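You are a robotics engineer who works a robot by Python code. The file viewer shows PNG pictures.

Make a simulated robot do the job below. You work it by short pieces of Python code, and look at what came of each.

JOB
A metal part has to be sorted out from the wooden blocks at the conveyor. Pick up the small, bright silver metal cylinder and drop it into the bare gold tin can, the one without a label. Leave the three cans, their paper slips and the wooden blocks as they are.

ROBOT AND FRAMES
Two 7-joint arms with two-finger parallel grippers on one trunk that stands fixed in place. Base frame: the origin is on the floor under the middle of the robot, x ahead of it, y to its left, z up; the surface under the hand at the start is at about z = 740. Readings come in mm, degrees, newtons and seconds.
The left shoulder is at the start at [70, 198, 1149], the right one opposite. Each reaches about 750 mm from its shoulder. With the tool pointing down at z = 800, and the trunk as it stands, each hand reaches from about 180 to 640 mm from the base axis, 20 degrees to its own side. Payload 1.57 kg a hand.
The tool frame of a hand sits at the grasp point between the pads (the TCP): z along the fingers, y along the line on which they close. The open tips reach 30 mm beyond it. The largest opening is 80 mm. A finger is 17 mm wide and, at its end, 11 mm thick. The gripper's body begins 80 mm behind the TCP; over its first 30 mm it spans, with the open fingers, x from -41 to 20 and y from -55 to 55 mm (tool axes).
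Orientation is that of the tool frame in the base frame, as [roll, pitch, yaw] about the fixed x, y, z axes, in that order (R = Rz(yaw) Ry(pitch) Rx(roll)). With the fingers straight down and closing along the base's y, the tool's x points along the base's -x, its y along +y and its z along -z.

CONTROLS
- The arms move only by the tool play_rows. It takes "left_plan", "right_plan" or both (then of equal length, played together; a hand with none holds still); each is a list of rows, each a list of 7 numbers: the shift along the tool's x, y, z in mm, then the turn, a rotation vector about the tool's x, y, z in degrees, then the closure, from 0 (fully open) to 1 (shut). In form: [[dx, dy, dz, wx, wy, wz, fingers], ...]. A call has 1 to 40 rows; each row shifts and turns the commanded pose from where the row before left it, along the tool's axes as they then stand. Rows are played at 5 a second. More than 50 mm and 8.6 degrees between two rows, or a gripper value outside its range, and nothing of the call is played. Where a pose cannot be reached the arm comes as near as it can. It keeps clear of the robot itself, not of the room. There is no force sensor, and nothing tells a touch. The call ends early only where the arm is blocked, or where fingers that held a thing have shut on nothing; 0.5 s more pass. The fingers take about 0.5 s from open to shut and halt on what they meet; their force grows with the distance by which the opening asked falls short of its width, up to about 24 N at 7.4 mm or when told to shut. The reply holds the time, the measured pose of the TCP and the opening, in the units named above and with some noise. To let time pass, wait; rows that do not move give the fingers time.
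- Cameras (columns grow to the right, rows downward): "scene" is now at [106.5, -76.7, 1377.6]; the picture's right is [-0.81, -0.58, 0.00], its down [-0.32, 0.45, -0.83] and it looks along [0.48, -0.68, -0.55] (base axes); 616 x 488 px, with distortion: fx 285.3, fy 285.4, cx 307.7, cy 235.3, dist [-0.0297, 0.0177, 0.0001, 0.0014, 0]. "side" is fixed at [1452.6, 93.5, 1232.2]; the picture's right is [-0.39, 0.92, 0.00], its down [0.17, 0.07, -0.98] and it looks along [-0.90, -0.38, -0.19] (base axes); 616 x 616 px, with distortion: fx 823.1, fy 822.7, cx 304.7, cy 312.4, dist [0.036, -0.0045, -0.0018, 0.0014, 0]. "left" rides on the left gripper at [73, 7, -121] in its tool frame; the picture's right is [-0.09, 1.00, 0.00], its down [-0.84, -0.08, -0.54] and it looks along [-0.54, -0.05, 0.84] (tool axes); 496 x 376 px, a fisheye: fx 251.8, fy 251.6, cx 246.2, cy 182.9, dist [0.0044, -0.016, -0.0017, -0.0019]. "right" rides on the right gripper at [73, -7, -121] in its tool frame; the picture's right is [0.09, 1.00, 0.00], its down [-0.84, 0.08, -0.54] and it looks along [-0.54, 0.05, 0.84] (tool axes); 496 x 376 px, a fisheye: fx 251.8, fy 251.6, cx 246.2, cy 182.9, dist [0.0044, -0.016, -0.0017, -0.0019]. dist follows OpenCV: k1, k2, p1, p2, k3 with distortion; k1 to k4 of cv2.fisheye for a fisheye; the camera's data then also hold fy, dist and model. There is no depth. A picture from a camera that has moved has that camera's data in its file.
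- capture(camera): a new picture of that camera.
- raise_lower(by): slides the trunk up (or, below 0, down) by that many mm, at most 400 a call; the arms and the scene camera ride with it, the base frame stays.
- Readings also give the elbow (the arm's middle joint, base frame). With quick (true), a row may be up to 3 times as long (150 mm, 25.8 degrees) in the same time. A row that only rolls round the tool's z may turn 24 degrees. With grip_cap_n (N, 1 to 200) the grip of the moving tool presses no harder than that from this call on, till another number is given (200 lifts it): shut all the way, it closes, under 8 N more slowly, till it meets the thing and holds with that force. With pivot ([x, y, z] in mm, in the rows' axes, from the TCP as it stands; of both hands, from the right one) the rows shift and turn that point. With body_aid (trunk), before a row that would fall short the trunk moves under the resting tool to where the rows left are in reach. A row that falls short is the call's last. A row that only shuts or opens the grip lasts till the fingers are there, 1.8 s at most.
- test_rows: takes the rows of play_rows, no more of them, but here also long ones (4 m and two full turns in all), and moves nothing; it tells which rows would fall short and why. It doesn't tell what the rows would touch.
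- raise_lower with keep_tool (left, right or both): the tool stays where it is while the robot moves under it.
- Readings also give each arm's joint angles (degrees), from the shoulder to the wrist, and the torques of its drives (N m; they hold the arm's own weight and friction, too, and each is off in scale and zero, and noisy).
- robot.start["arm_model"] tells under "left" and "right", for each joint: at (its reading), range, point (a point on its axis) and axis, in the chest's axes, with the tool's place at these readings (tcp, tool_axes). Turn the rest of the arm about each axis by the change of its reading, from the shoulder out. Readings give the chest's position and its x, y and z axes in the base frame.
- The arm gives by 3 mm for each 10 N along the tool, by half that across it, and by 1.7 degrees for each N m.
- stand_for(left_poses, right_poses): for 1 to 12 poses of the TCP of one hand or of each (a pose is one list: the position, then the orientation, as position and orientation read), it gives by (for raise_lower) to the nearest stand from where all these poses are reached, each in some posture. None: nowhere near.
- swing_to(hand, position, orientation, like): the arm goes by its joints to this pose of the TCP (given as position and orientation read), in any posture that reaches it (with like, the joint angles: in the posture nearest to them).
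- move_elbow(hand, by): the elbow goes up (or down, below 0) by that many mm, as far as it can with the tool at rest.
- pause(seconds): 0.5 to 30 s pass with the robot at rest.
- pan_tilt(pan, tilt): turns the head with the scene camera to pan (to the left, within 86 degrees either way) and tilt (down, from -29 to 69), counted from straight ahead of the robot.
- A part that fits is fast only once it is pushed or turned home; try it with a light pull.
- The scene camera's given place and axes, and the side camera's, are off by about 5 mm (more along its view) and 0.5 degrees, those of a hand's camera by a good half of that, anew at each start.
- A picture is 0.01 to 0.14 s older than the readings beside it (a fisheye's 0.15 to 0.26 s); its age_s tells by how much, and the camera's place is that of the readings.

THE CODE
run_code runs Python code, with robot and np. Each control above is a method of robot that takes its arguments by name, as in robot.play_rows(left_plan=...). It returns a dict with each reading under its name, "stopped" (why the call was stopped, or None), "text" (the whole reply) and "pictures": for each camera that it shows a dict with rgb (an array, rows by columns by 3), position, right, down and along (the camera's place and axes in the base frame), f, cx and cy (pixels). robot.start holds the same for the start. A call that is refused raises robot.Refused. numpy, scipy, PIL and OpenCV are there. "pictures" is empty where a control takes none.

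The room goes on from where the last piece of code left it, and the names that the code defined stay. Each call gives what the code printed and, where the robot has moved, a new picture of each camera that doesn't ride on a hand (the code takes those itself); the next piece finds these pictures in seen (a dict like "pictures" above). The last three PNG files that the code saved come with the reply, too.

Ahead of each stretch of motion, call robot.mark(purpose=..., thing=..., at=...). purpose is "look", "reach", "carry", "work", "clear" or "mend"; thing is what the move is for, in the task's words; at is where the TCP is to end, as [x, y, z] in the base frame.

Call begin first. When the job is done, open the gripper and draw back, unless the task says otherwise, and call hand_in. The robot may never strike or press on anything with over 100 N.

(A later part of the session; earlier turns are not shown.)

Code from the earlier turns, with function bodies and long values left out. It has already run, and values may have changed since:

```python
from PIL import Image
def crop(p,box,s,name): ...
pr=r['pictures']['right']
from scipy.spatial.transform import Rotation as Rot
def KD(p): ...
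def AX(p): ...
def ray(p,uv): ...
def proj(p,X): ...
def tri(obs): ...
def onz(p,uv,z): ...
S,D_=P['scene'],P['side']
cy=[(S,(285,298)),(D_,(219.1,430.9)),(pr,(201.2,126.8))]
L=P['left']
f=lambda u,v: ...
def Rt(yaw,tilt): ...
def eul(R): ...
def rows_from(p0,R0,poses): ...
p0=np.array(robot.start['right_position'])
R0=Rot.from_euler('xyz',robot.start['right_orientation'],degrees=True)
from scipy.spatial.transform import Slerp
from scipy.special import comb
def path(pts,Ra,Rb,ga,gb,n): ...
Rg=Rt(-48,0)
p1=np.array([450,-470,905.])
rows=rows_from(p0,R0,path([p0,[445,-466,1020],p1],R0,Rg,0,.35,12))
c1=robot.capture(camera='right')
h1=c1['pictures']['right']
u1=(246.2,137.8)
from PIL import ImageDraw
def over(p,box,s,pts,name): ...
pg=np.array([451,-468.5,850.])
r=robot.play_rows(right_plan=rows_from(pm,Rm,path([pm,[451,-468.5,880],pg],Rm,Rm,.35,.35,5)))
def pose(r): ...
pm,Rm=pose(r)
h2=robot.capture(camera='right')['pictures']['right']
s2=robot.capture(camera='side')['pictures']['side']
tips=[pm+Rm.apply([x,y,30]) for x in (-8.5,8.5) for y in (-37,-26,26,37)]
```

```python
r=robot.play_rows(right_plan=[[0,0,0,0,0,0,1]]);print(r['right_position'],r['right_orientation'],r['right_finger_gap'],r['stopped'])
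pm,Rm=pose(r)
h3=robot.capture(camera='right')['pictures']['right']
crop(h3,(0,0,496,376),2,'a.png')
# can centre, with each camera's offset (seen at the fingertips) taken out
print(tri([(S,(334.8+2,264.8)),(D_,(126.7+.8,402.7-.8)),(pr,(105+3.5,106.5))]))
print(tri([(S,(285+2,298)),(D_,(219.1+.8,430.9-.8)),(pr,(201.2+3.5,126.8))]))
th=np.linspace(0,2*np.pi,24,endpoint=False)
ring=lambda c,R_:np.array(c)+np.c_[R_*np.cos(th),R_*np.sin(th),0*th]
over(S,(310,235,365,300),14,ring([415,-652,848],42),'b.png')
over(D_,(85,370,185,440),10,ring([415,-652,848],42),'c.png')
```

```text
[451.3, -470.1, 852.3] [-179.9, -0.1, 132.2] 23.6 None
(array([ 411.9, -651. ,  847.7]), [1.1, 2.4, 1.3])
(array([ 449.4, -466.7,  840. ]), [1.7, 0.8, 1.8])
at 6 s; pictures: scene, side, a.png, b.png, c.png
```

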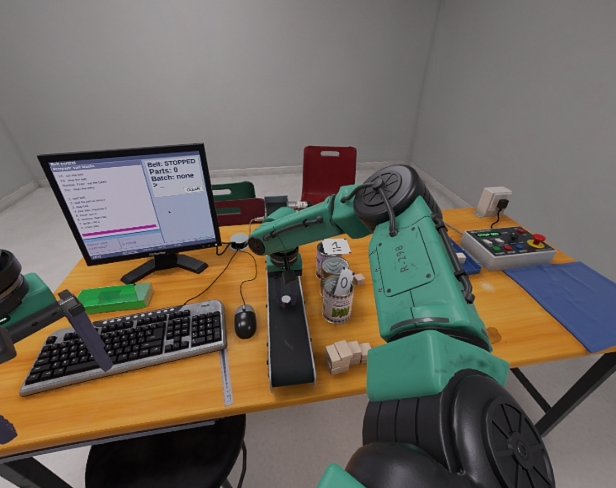

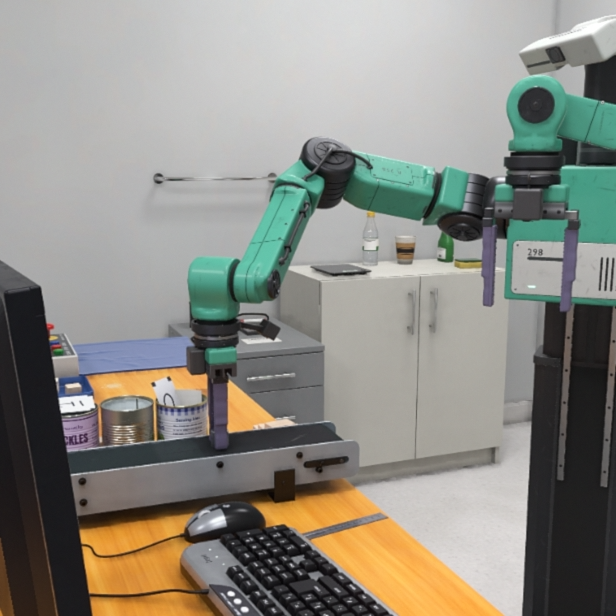

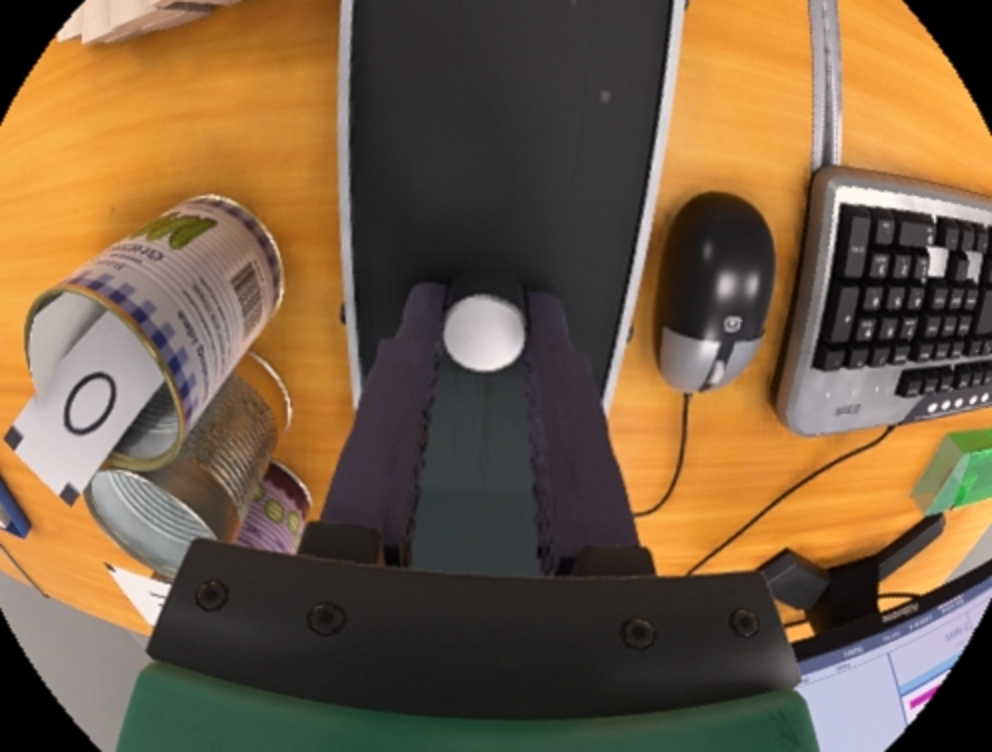

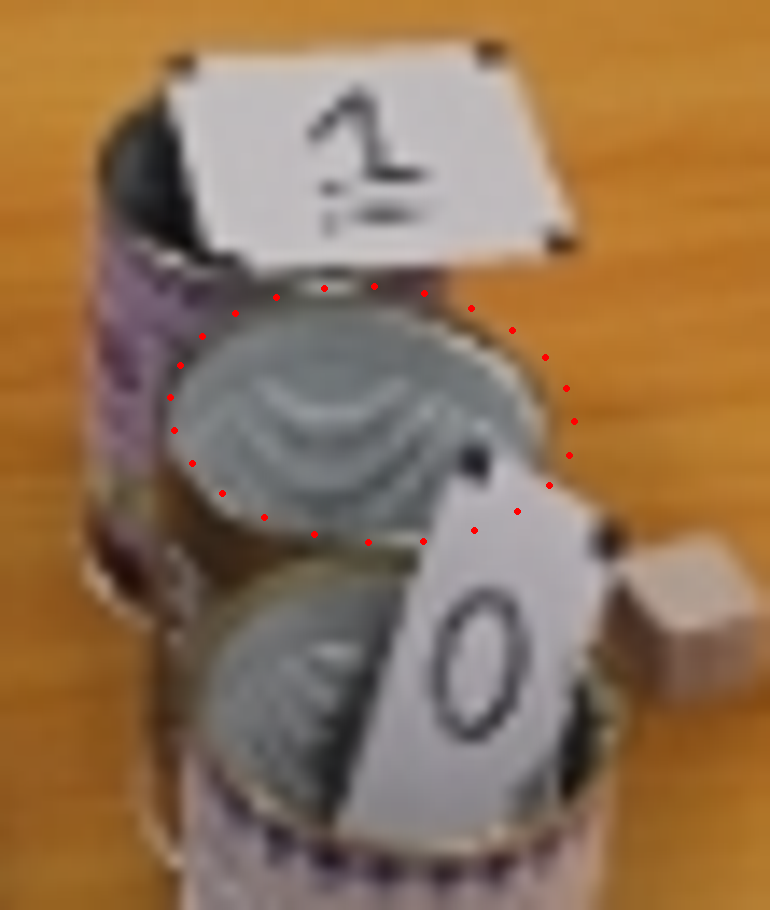

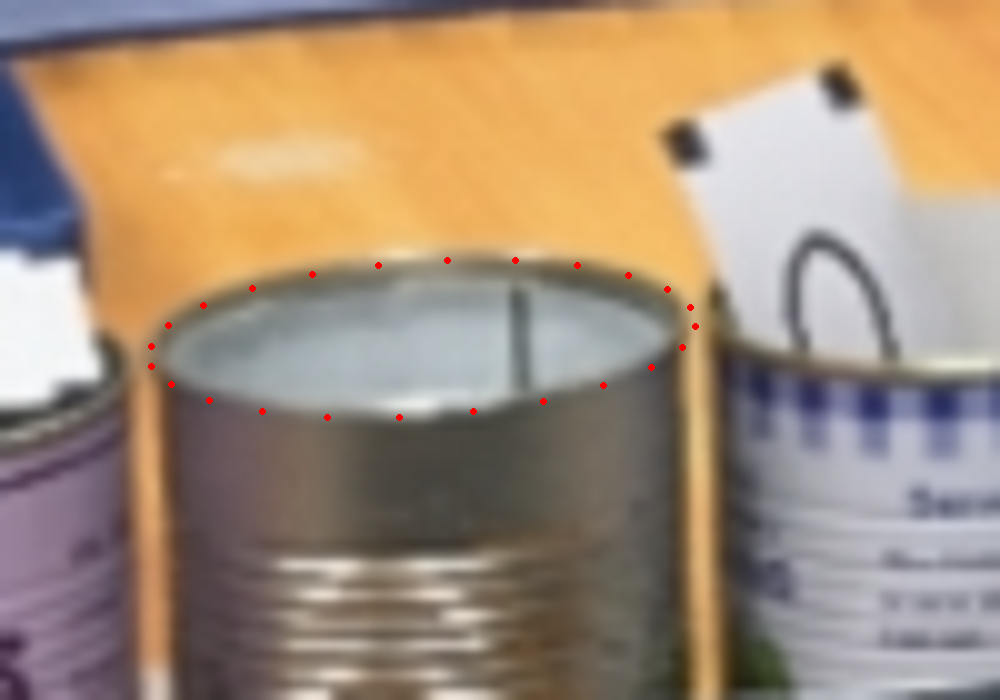

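```python
Rc=Rt(-52,17);can=np.array([413,-652.5,848.])
pa=can+[0,0,40]-Rc.apply([0,0,24])
rows=rows_from(pm,Rm,path([pm,pm+[0,0,100],[428,-625,960],pa],Rm,Rc,1,1,12))
t=robot.test_rows(right_plan=rows)['text'];print(pa,t,np.round(rows,1))
if t.startswith('every'):
    robot.mark(purpose='carry',thing='silver metal cylinder',at=(can+[0,0,-15]-Rc.apply([0,0,24])).round().tolist())
    r=robot.play_rows(right_plan=rows);print(r['text'])
    pm,Rm=pose(r)
    h4=robot.capture(camera='right')['pictures']['right'];s4=robot.capture(camera='side')['pictures']['side'];sc4=robot.capture(camera='scene')['pictures']['scene']
    over(h4,(96,20,396,290),4,ring(can,42),'a.png')
    over(s4,(70,320,210,450),7,ring(can,42),'b.png')
    over(sc4,(300,210,380,310),9,ring(can,42),'c.png')
```

```text
[ 408.67995212 -646.97059086  910.95131414] every row is in reach [[ -0.1  -0.1  -5.    0.   -0.3   0.1   1. ]
 [ -1.2  -1.5 -13.8   0.   -0.9   0.2   1. ]
 [ -4.9  -5.6 -19.1   0.   -1.4   0.3   1. ]
 [-10.7 -12.2 -19.7   0.1  -1.8   0.4   1. ]
 [-16.9 -19.5 -15.5   0.1  -2.1   0.5   1. ]
 [-20.7 -24.7  -8.    0.1  -2.2   0.5   1. ]
 [-20.4 -25.9   0.3   0.1  -2.2   0.5   1. ]
 [-15.9 -22.9   6.9   0.1  -2.1   0.5   1. ]
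 [ -9.3 -17.1  10.2   0.1  -1.8   0.4   1. ]
 [ -3.4 -10.7   9.9   0.   -1.4   0.3   1. ]
 [ -0.1  -5.3   6.9   0.   -0.9   0.2   1. ]
 [  0.4  -1.5   2.5   0.   -0.3   0.1   1. ]]
t: 8.8
left_position: [426.9, -48.8, 1078.7]
left_orientation: [179.8, -0.1, -180.0]
left_finger_gap: 80.0
left_joint angles: [102.4, 10.4, -76.4, 91.5, 103.0, -105.2, 84.4]
left_joint torques: [12.5, 0.79, 7.48, -1.41, -0.33, -0.14, 0.04]
left_elbow: [312.5, 218.5, 1211.4]
right_position: [409.2, -646.4, 908.4]
right_orientation: [179.9, 16.9, 127.8]
right_finger_gap: 23.6
right_joint angles: [-32.3, 106.6, 4.4, 71.9, 102.1, -54.5, 40.6]
right_joint torques: [7.36, 10.19, 5.31, -1.59, -0.79, 0.14, 0.0]
right_elbow: [135.3, -437.5, 1197.5]
right joints allow a turn about the tool's z of: [150.0, -210.0]
trunk travel left (down, up): [-723.0, 217.0]
chest position: [3.2, -1.5, 1148.0]
chest axes: [[1.0, 0.0, -0.0024], [0.0, 1.0, 0.0021], [0.0024, -0.0021, 1.0]]
head pan, tilt: [-54.5, 33.5]
at 9 s; pictures: scene, side, a.png, b.png, c.png
```

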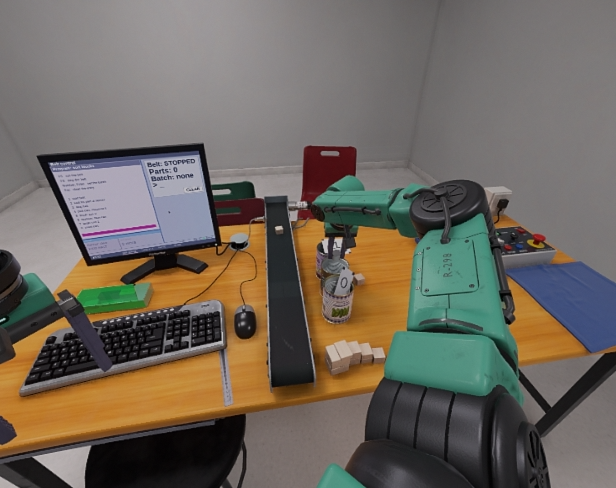

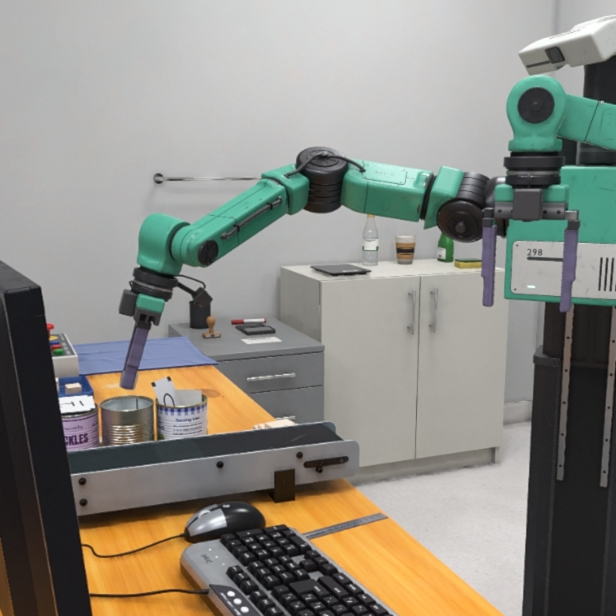

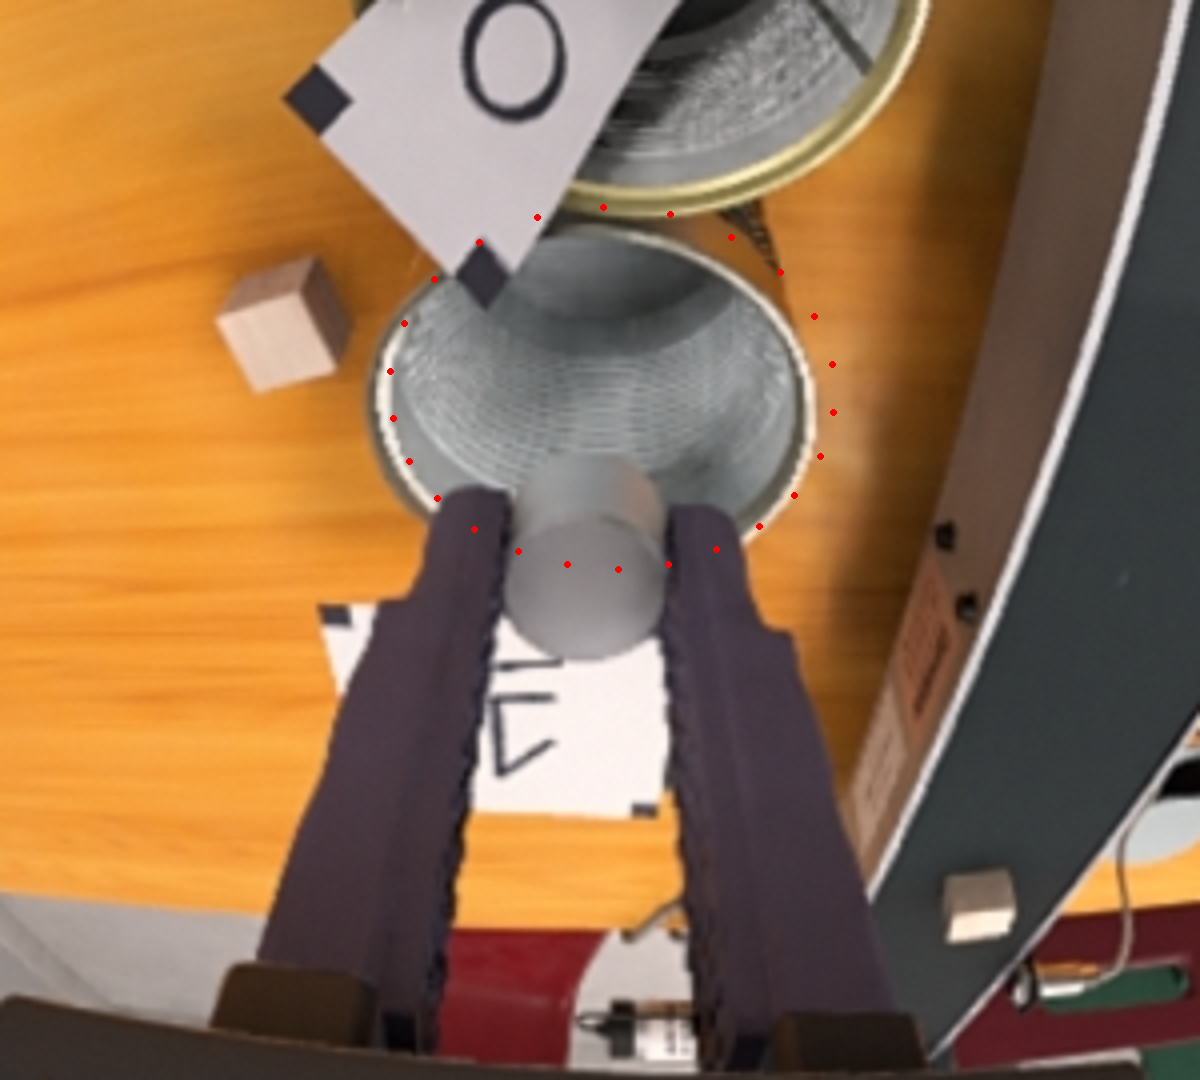

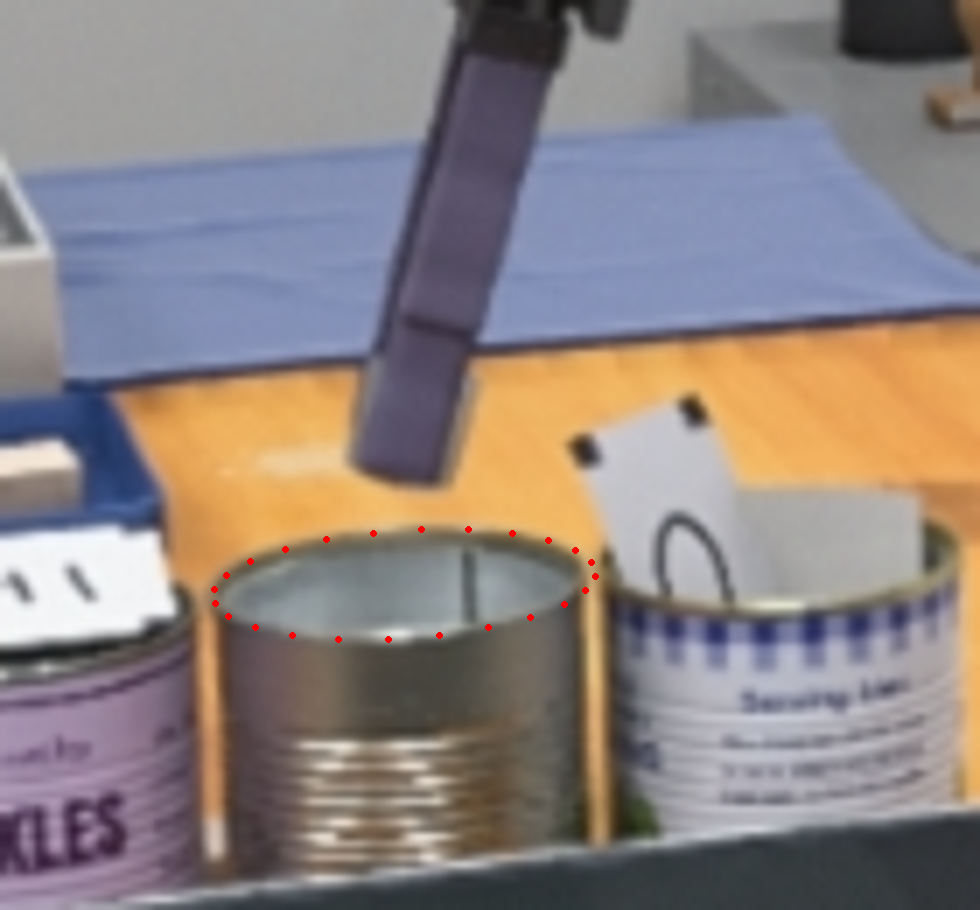

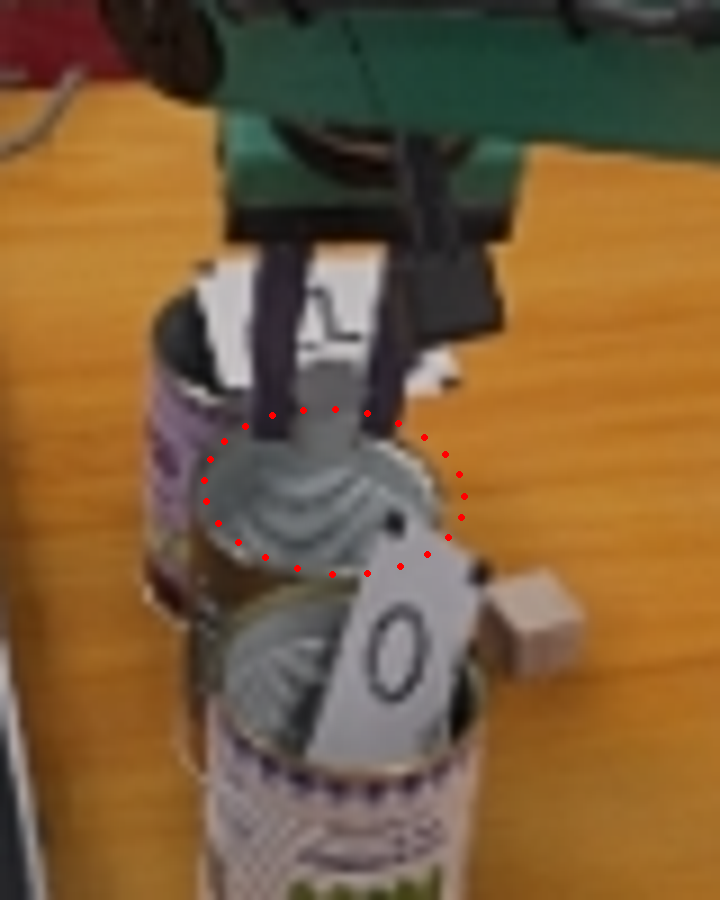

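```python
pd=np.array([414.3,-654,836])-Rc.apply([0,0,24])
r=robot.play_rows(right_plan=rows_from(pm,Rm,path([pm,pd],Rm,Rm,1,1,5)));print(pd,r['right_position'],r['right_orientation'],r['right_finger_gap'],r['stopped'])
pm,Rm=pose(r)
h5=robot.capture(camera='right')['pictures']['right'];s5=robot.capture(camera='side')['pictures']['side']
crop(h5,(96,20,396,290),4,'a.png');crop(s5,(70,320,210,450),7,'b.png')
```

```text
[ 409.97995212 -648.47059086  858.95131414] [410.2, -651.3, 858.0] [179.9, 16.9, 127.8] 23.6 None
at 10 s; pictures: scene, side, a.png, b.png
```

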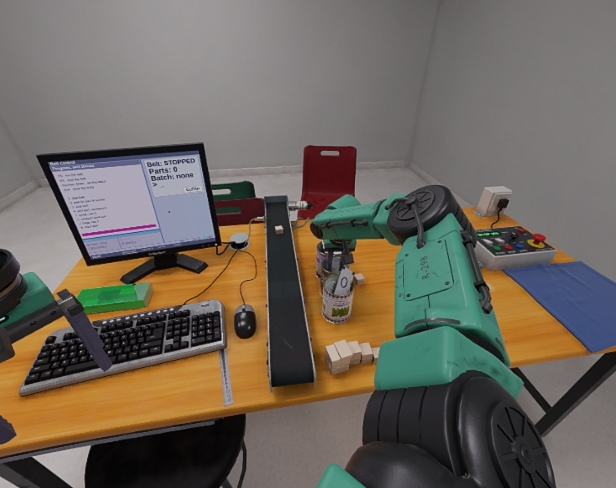

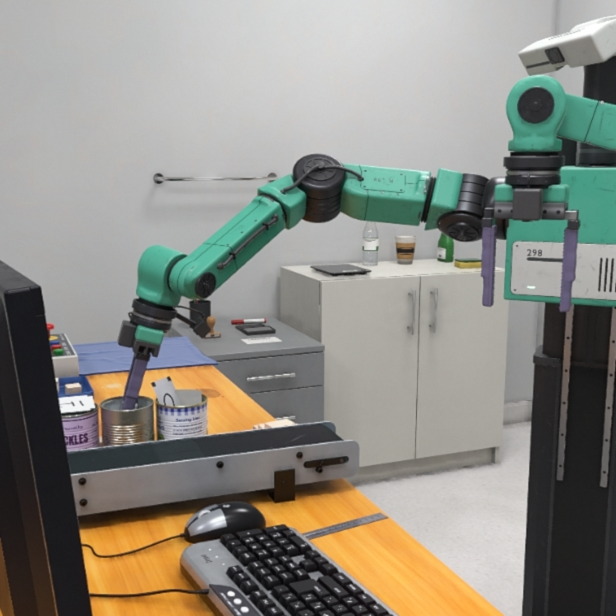

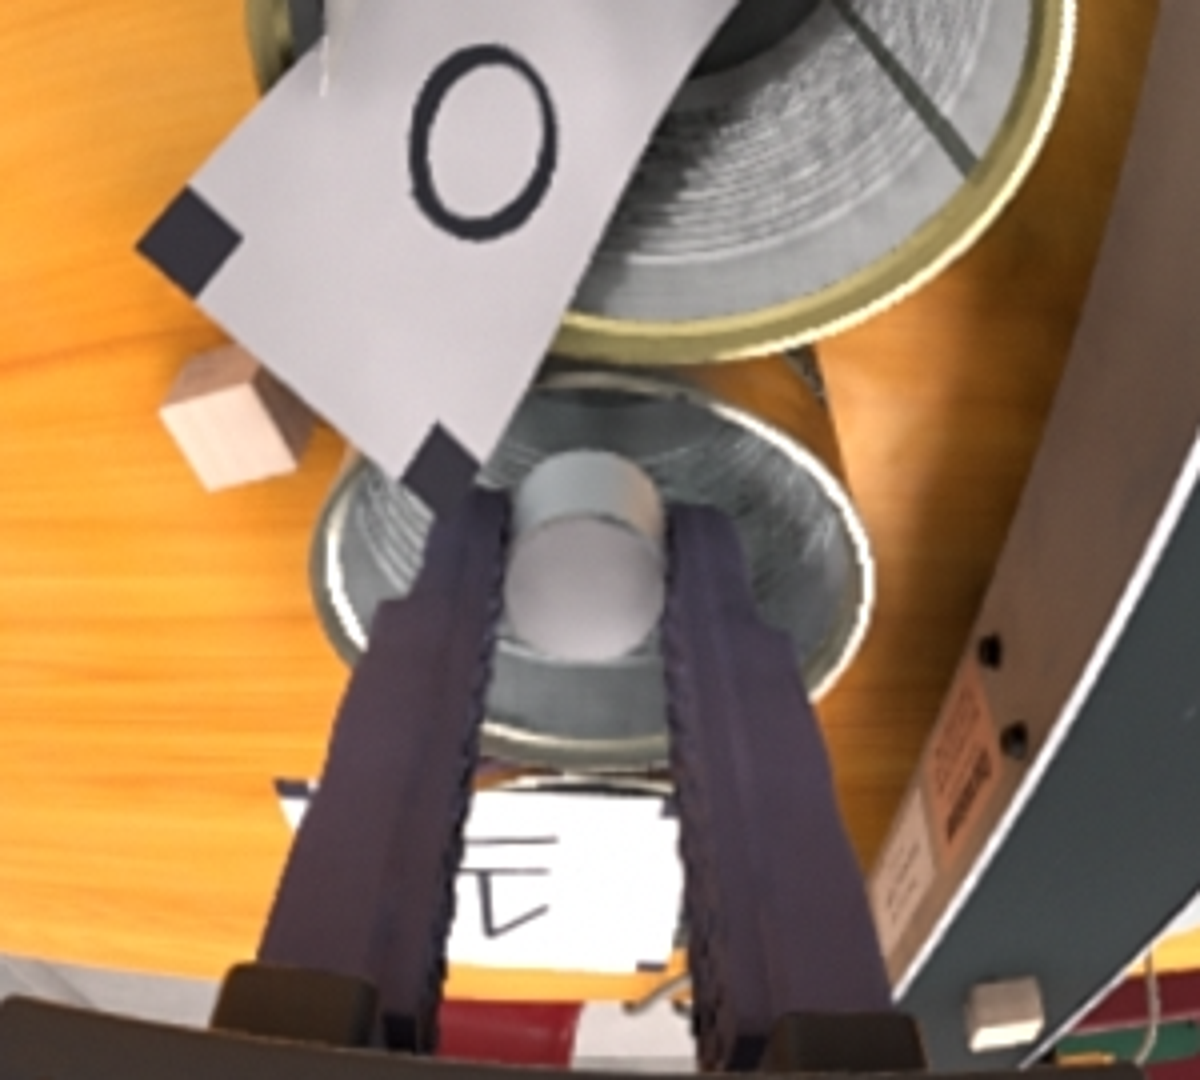

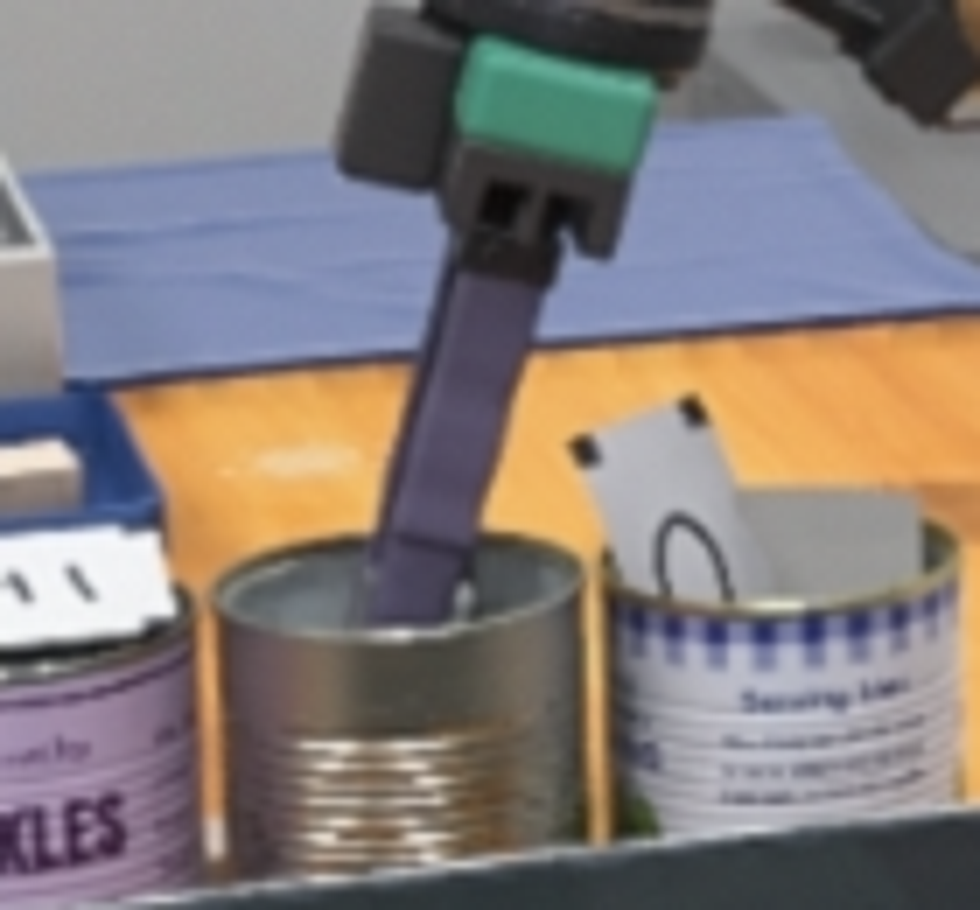

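```python
pe=np.array([405,-642,1000.])
ps=path([pm,pm+[0,0,70],pe],Rm,Rm,.55,.55,8)
ps=[(q,Q,.55 if q[2]<935 else max(0,.55*(995-q[2])/60)) for q,Q,g in ps]
rows=[[0,0,0,0,0,0,.55],[0,0,0,0,0,0,.55]]+rows_from(pm,Rm,ps)
t=robot.test_rows(right_plan=rows)['text'];print(t,np.round(rows,2))
if t.startswith('every'):
    robot.mark(purpose='clear',thing='silver metal cylinder',at=pe.tolist())
    r=robot.play_rows(right_plan=rows);print(r['right_position'],r['right_orientation'],r['right_finger_gap'],r['stopped'])
    h6=robot.capture(camera='right')['pictures']['right'];s6=robot.capture(camera='side')['pictures']['side'];sc6=robot.capture(camera='scene')['pictures']['scene']
    crop(h6,(146,0,346,180),6,'a.png');crop(s6,(40,360,280,480),5,'b.png');crop(sc6,(250,210,400,400),6,'c.png')
```

```text
every row is in reach [[ 0.000e+00  0.000e+00  0.000e+00  0.000e+00  0.000e+00  0.000e+00
   5.500e-01]
 [ 0.000e+00  0.000e+00  0.000e+00  0.000e+00  0.000e+00  0.000e+00
   5.500e-01]
 [-1.540e+00  1.000e-02 -5.110e+00  0.000e+00 -0.000e+00  0.000e+00
   5.500e-01]
 [-4.220e+00  6.000e-02 -1.462e+01  0.000e+00  0.000e+00  0.000e+00
   5.500e-01]
 [-5.900e+00  1.600e-01 -2.210e+01  0.000e+00  0.000e+00  0.000e+00
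   5.500e-01]
 [-6.320e+00  2.900e-01 -2.640e+01  0.000e+00  0.000e+00  0.000e+00
   5.500e-01]
 [-5.620e+00  4.100e-01 -2.676e+01  0.000e+00  0.000e+00  0.000e+00
   3.600e-01]
 [-4.220e+00  4.400e-01 -2.298e+01  0.000e+00  0.000e+00  0.000e+00
   1.500e-01]
 [-2.540e+00  3.400e-01 -1.550e+01  0.000e+00  0.000e+00  0.000e+00
   0.000e+00]
 [-8.400e-01  1.300e-01 -5.470e+00  0.000e+00  0.000e+00  0.000e+00
   0.000e+00]]
[405.6, -638.0, 1000.5] [-179.9, 17.1, 127.9] 79.8 None
at 13 s; pictures: scene, side, a.png, b.png, c.png
```

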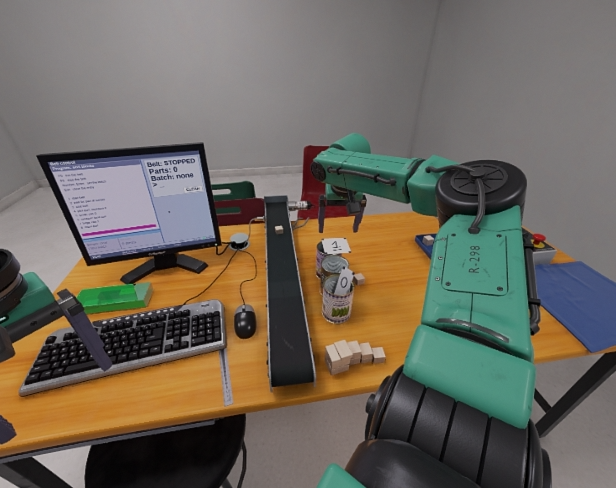

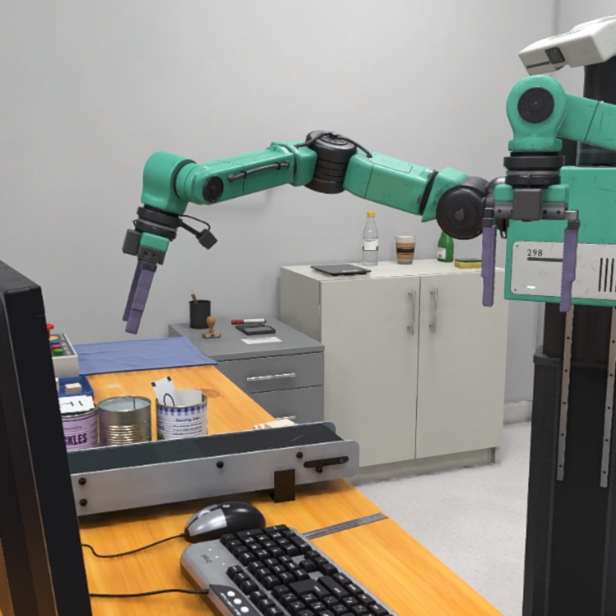

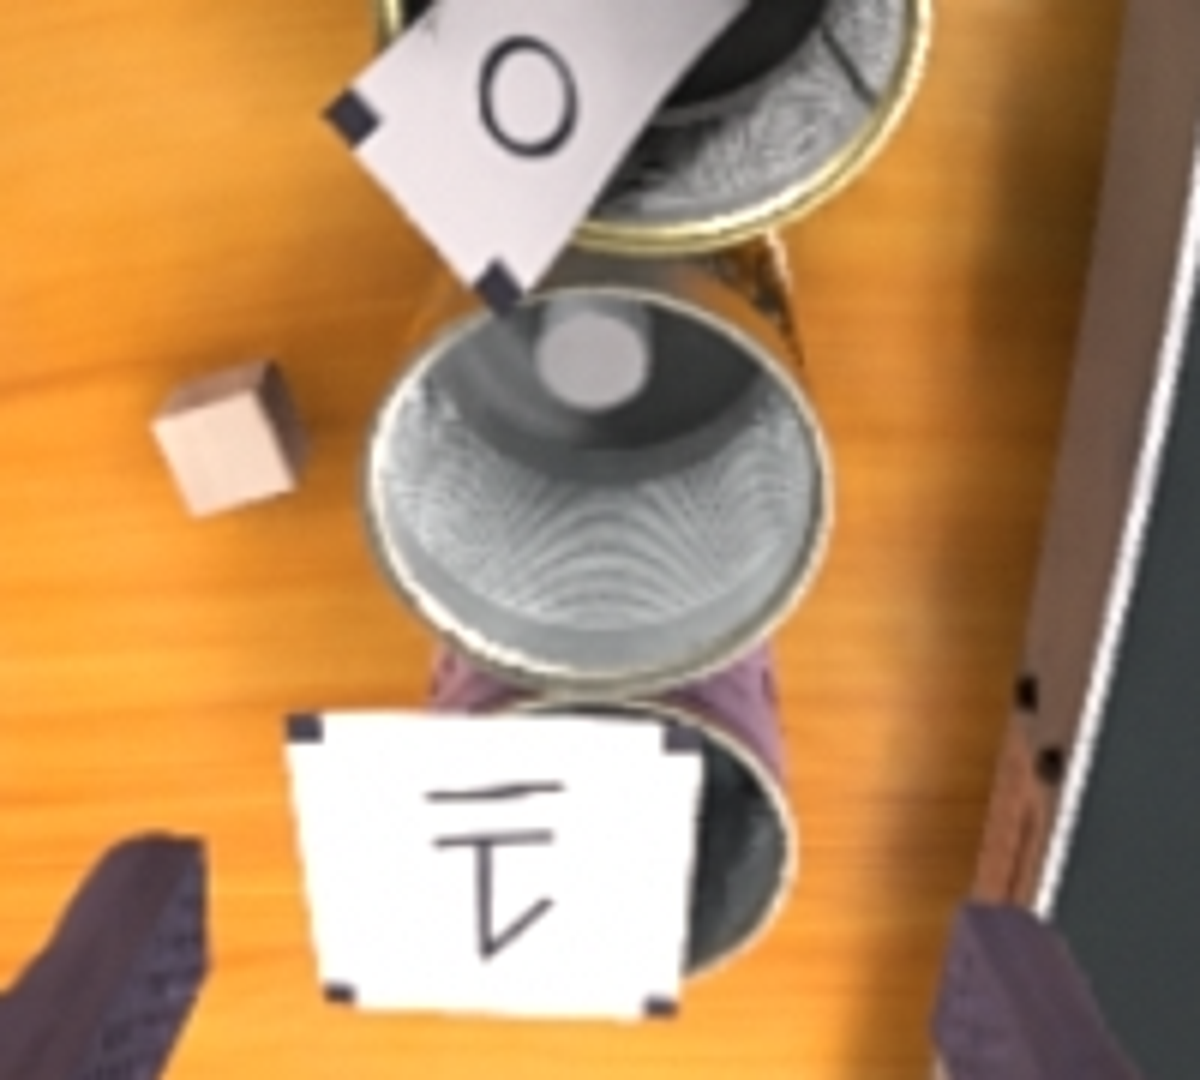

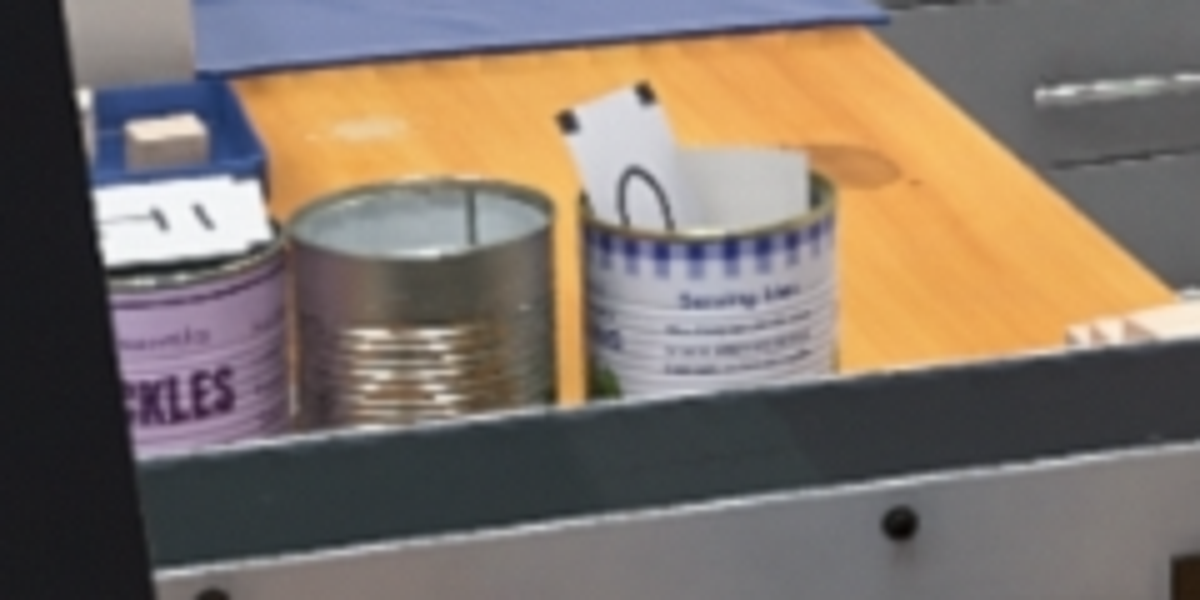

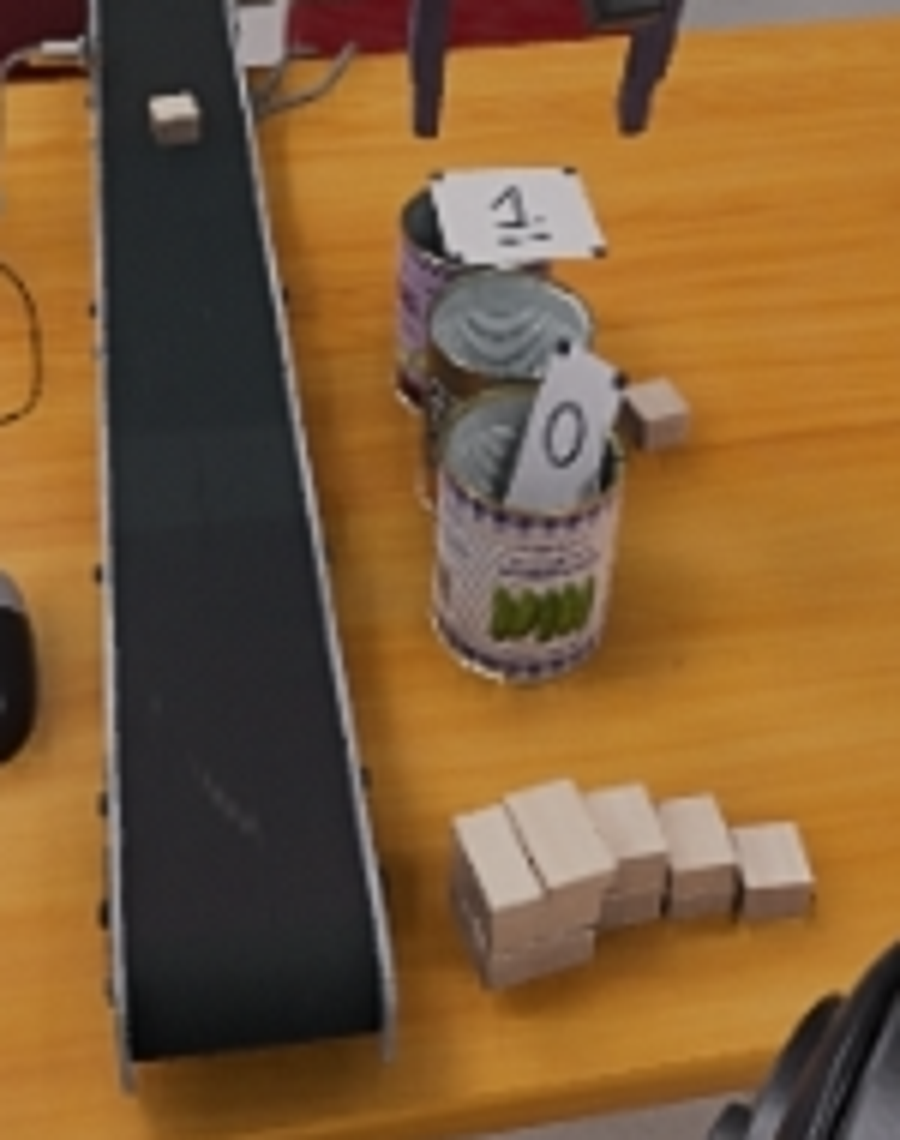

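Request:
hand_in()

```text
Handed in.
```

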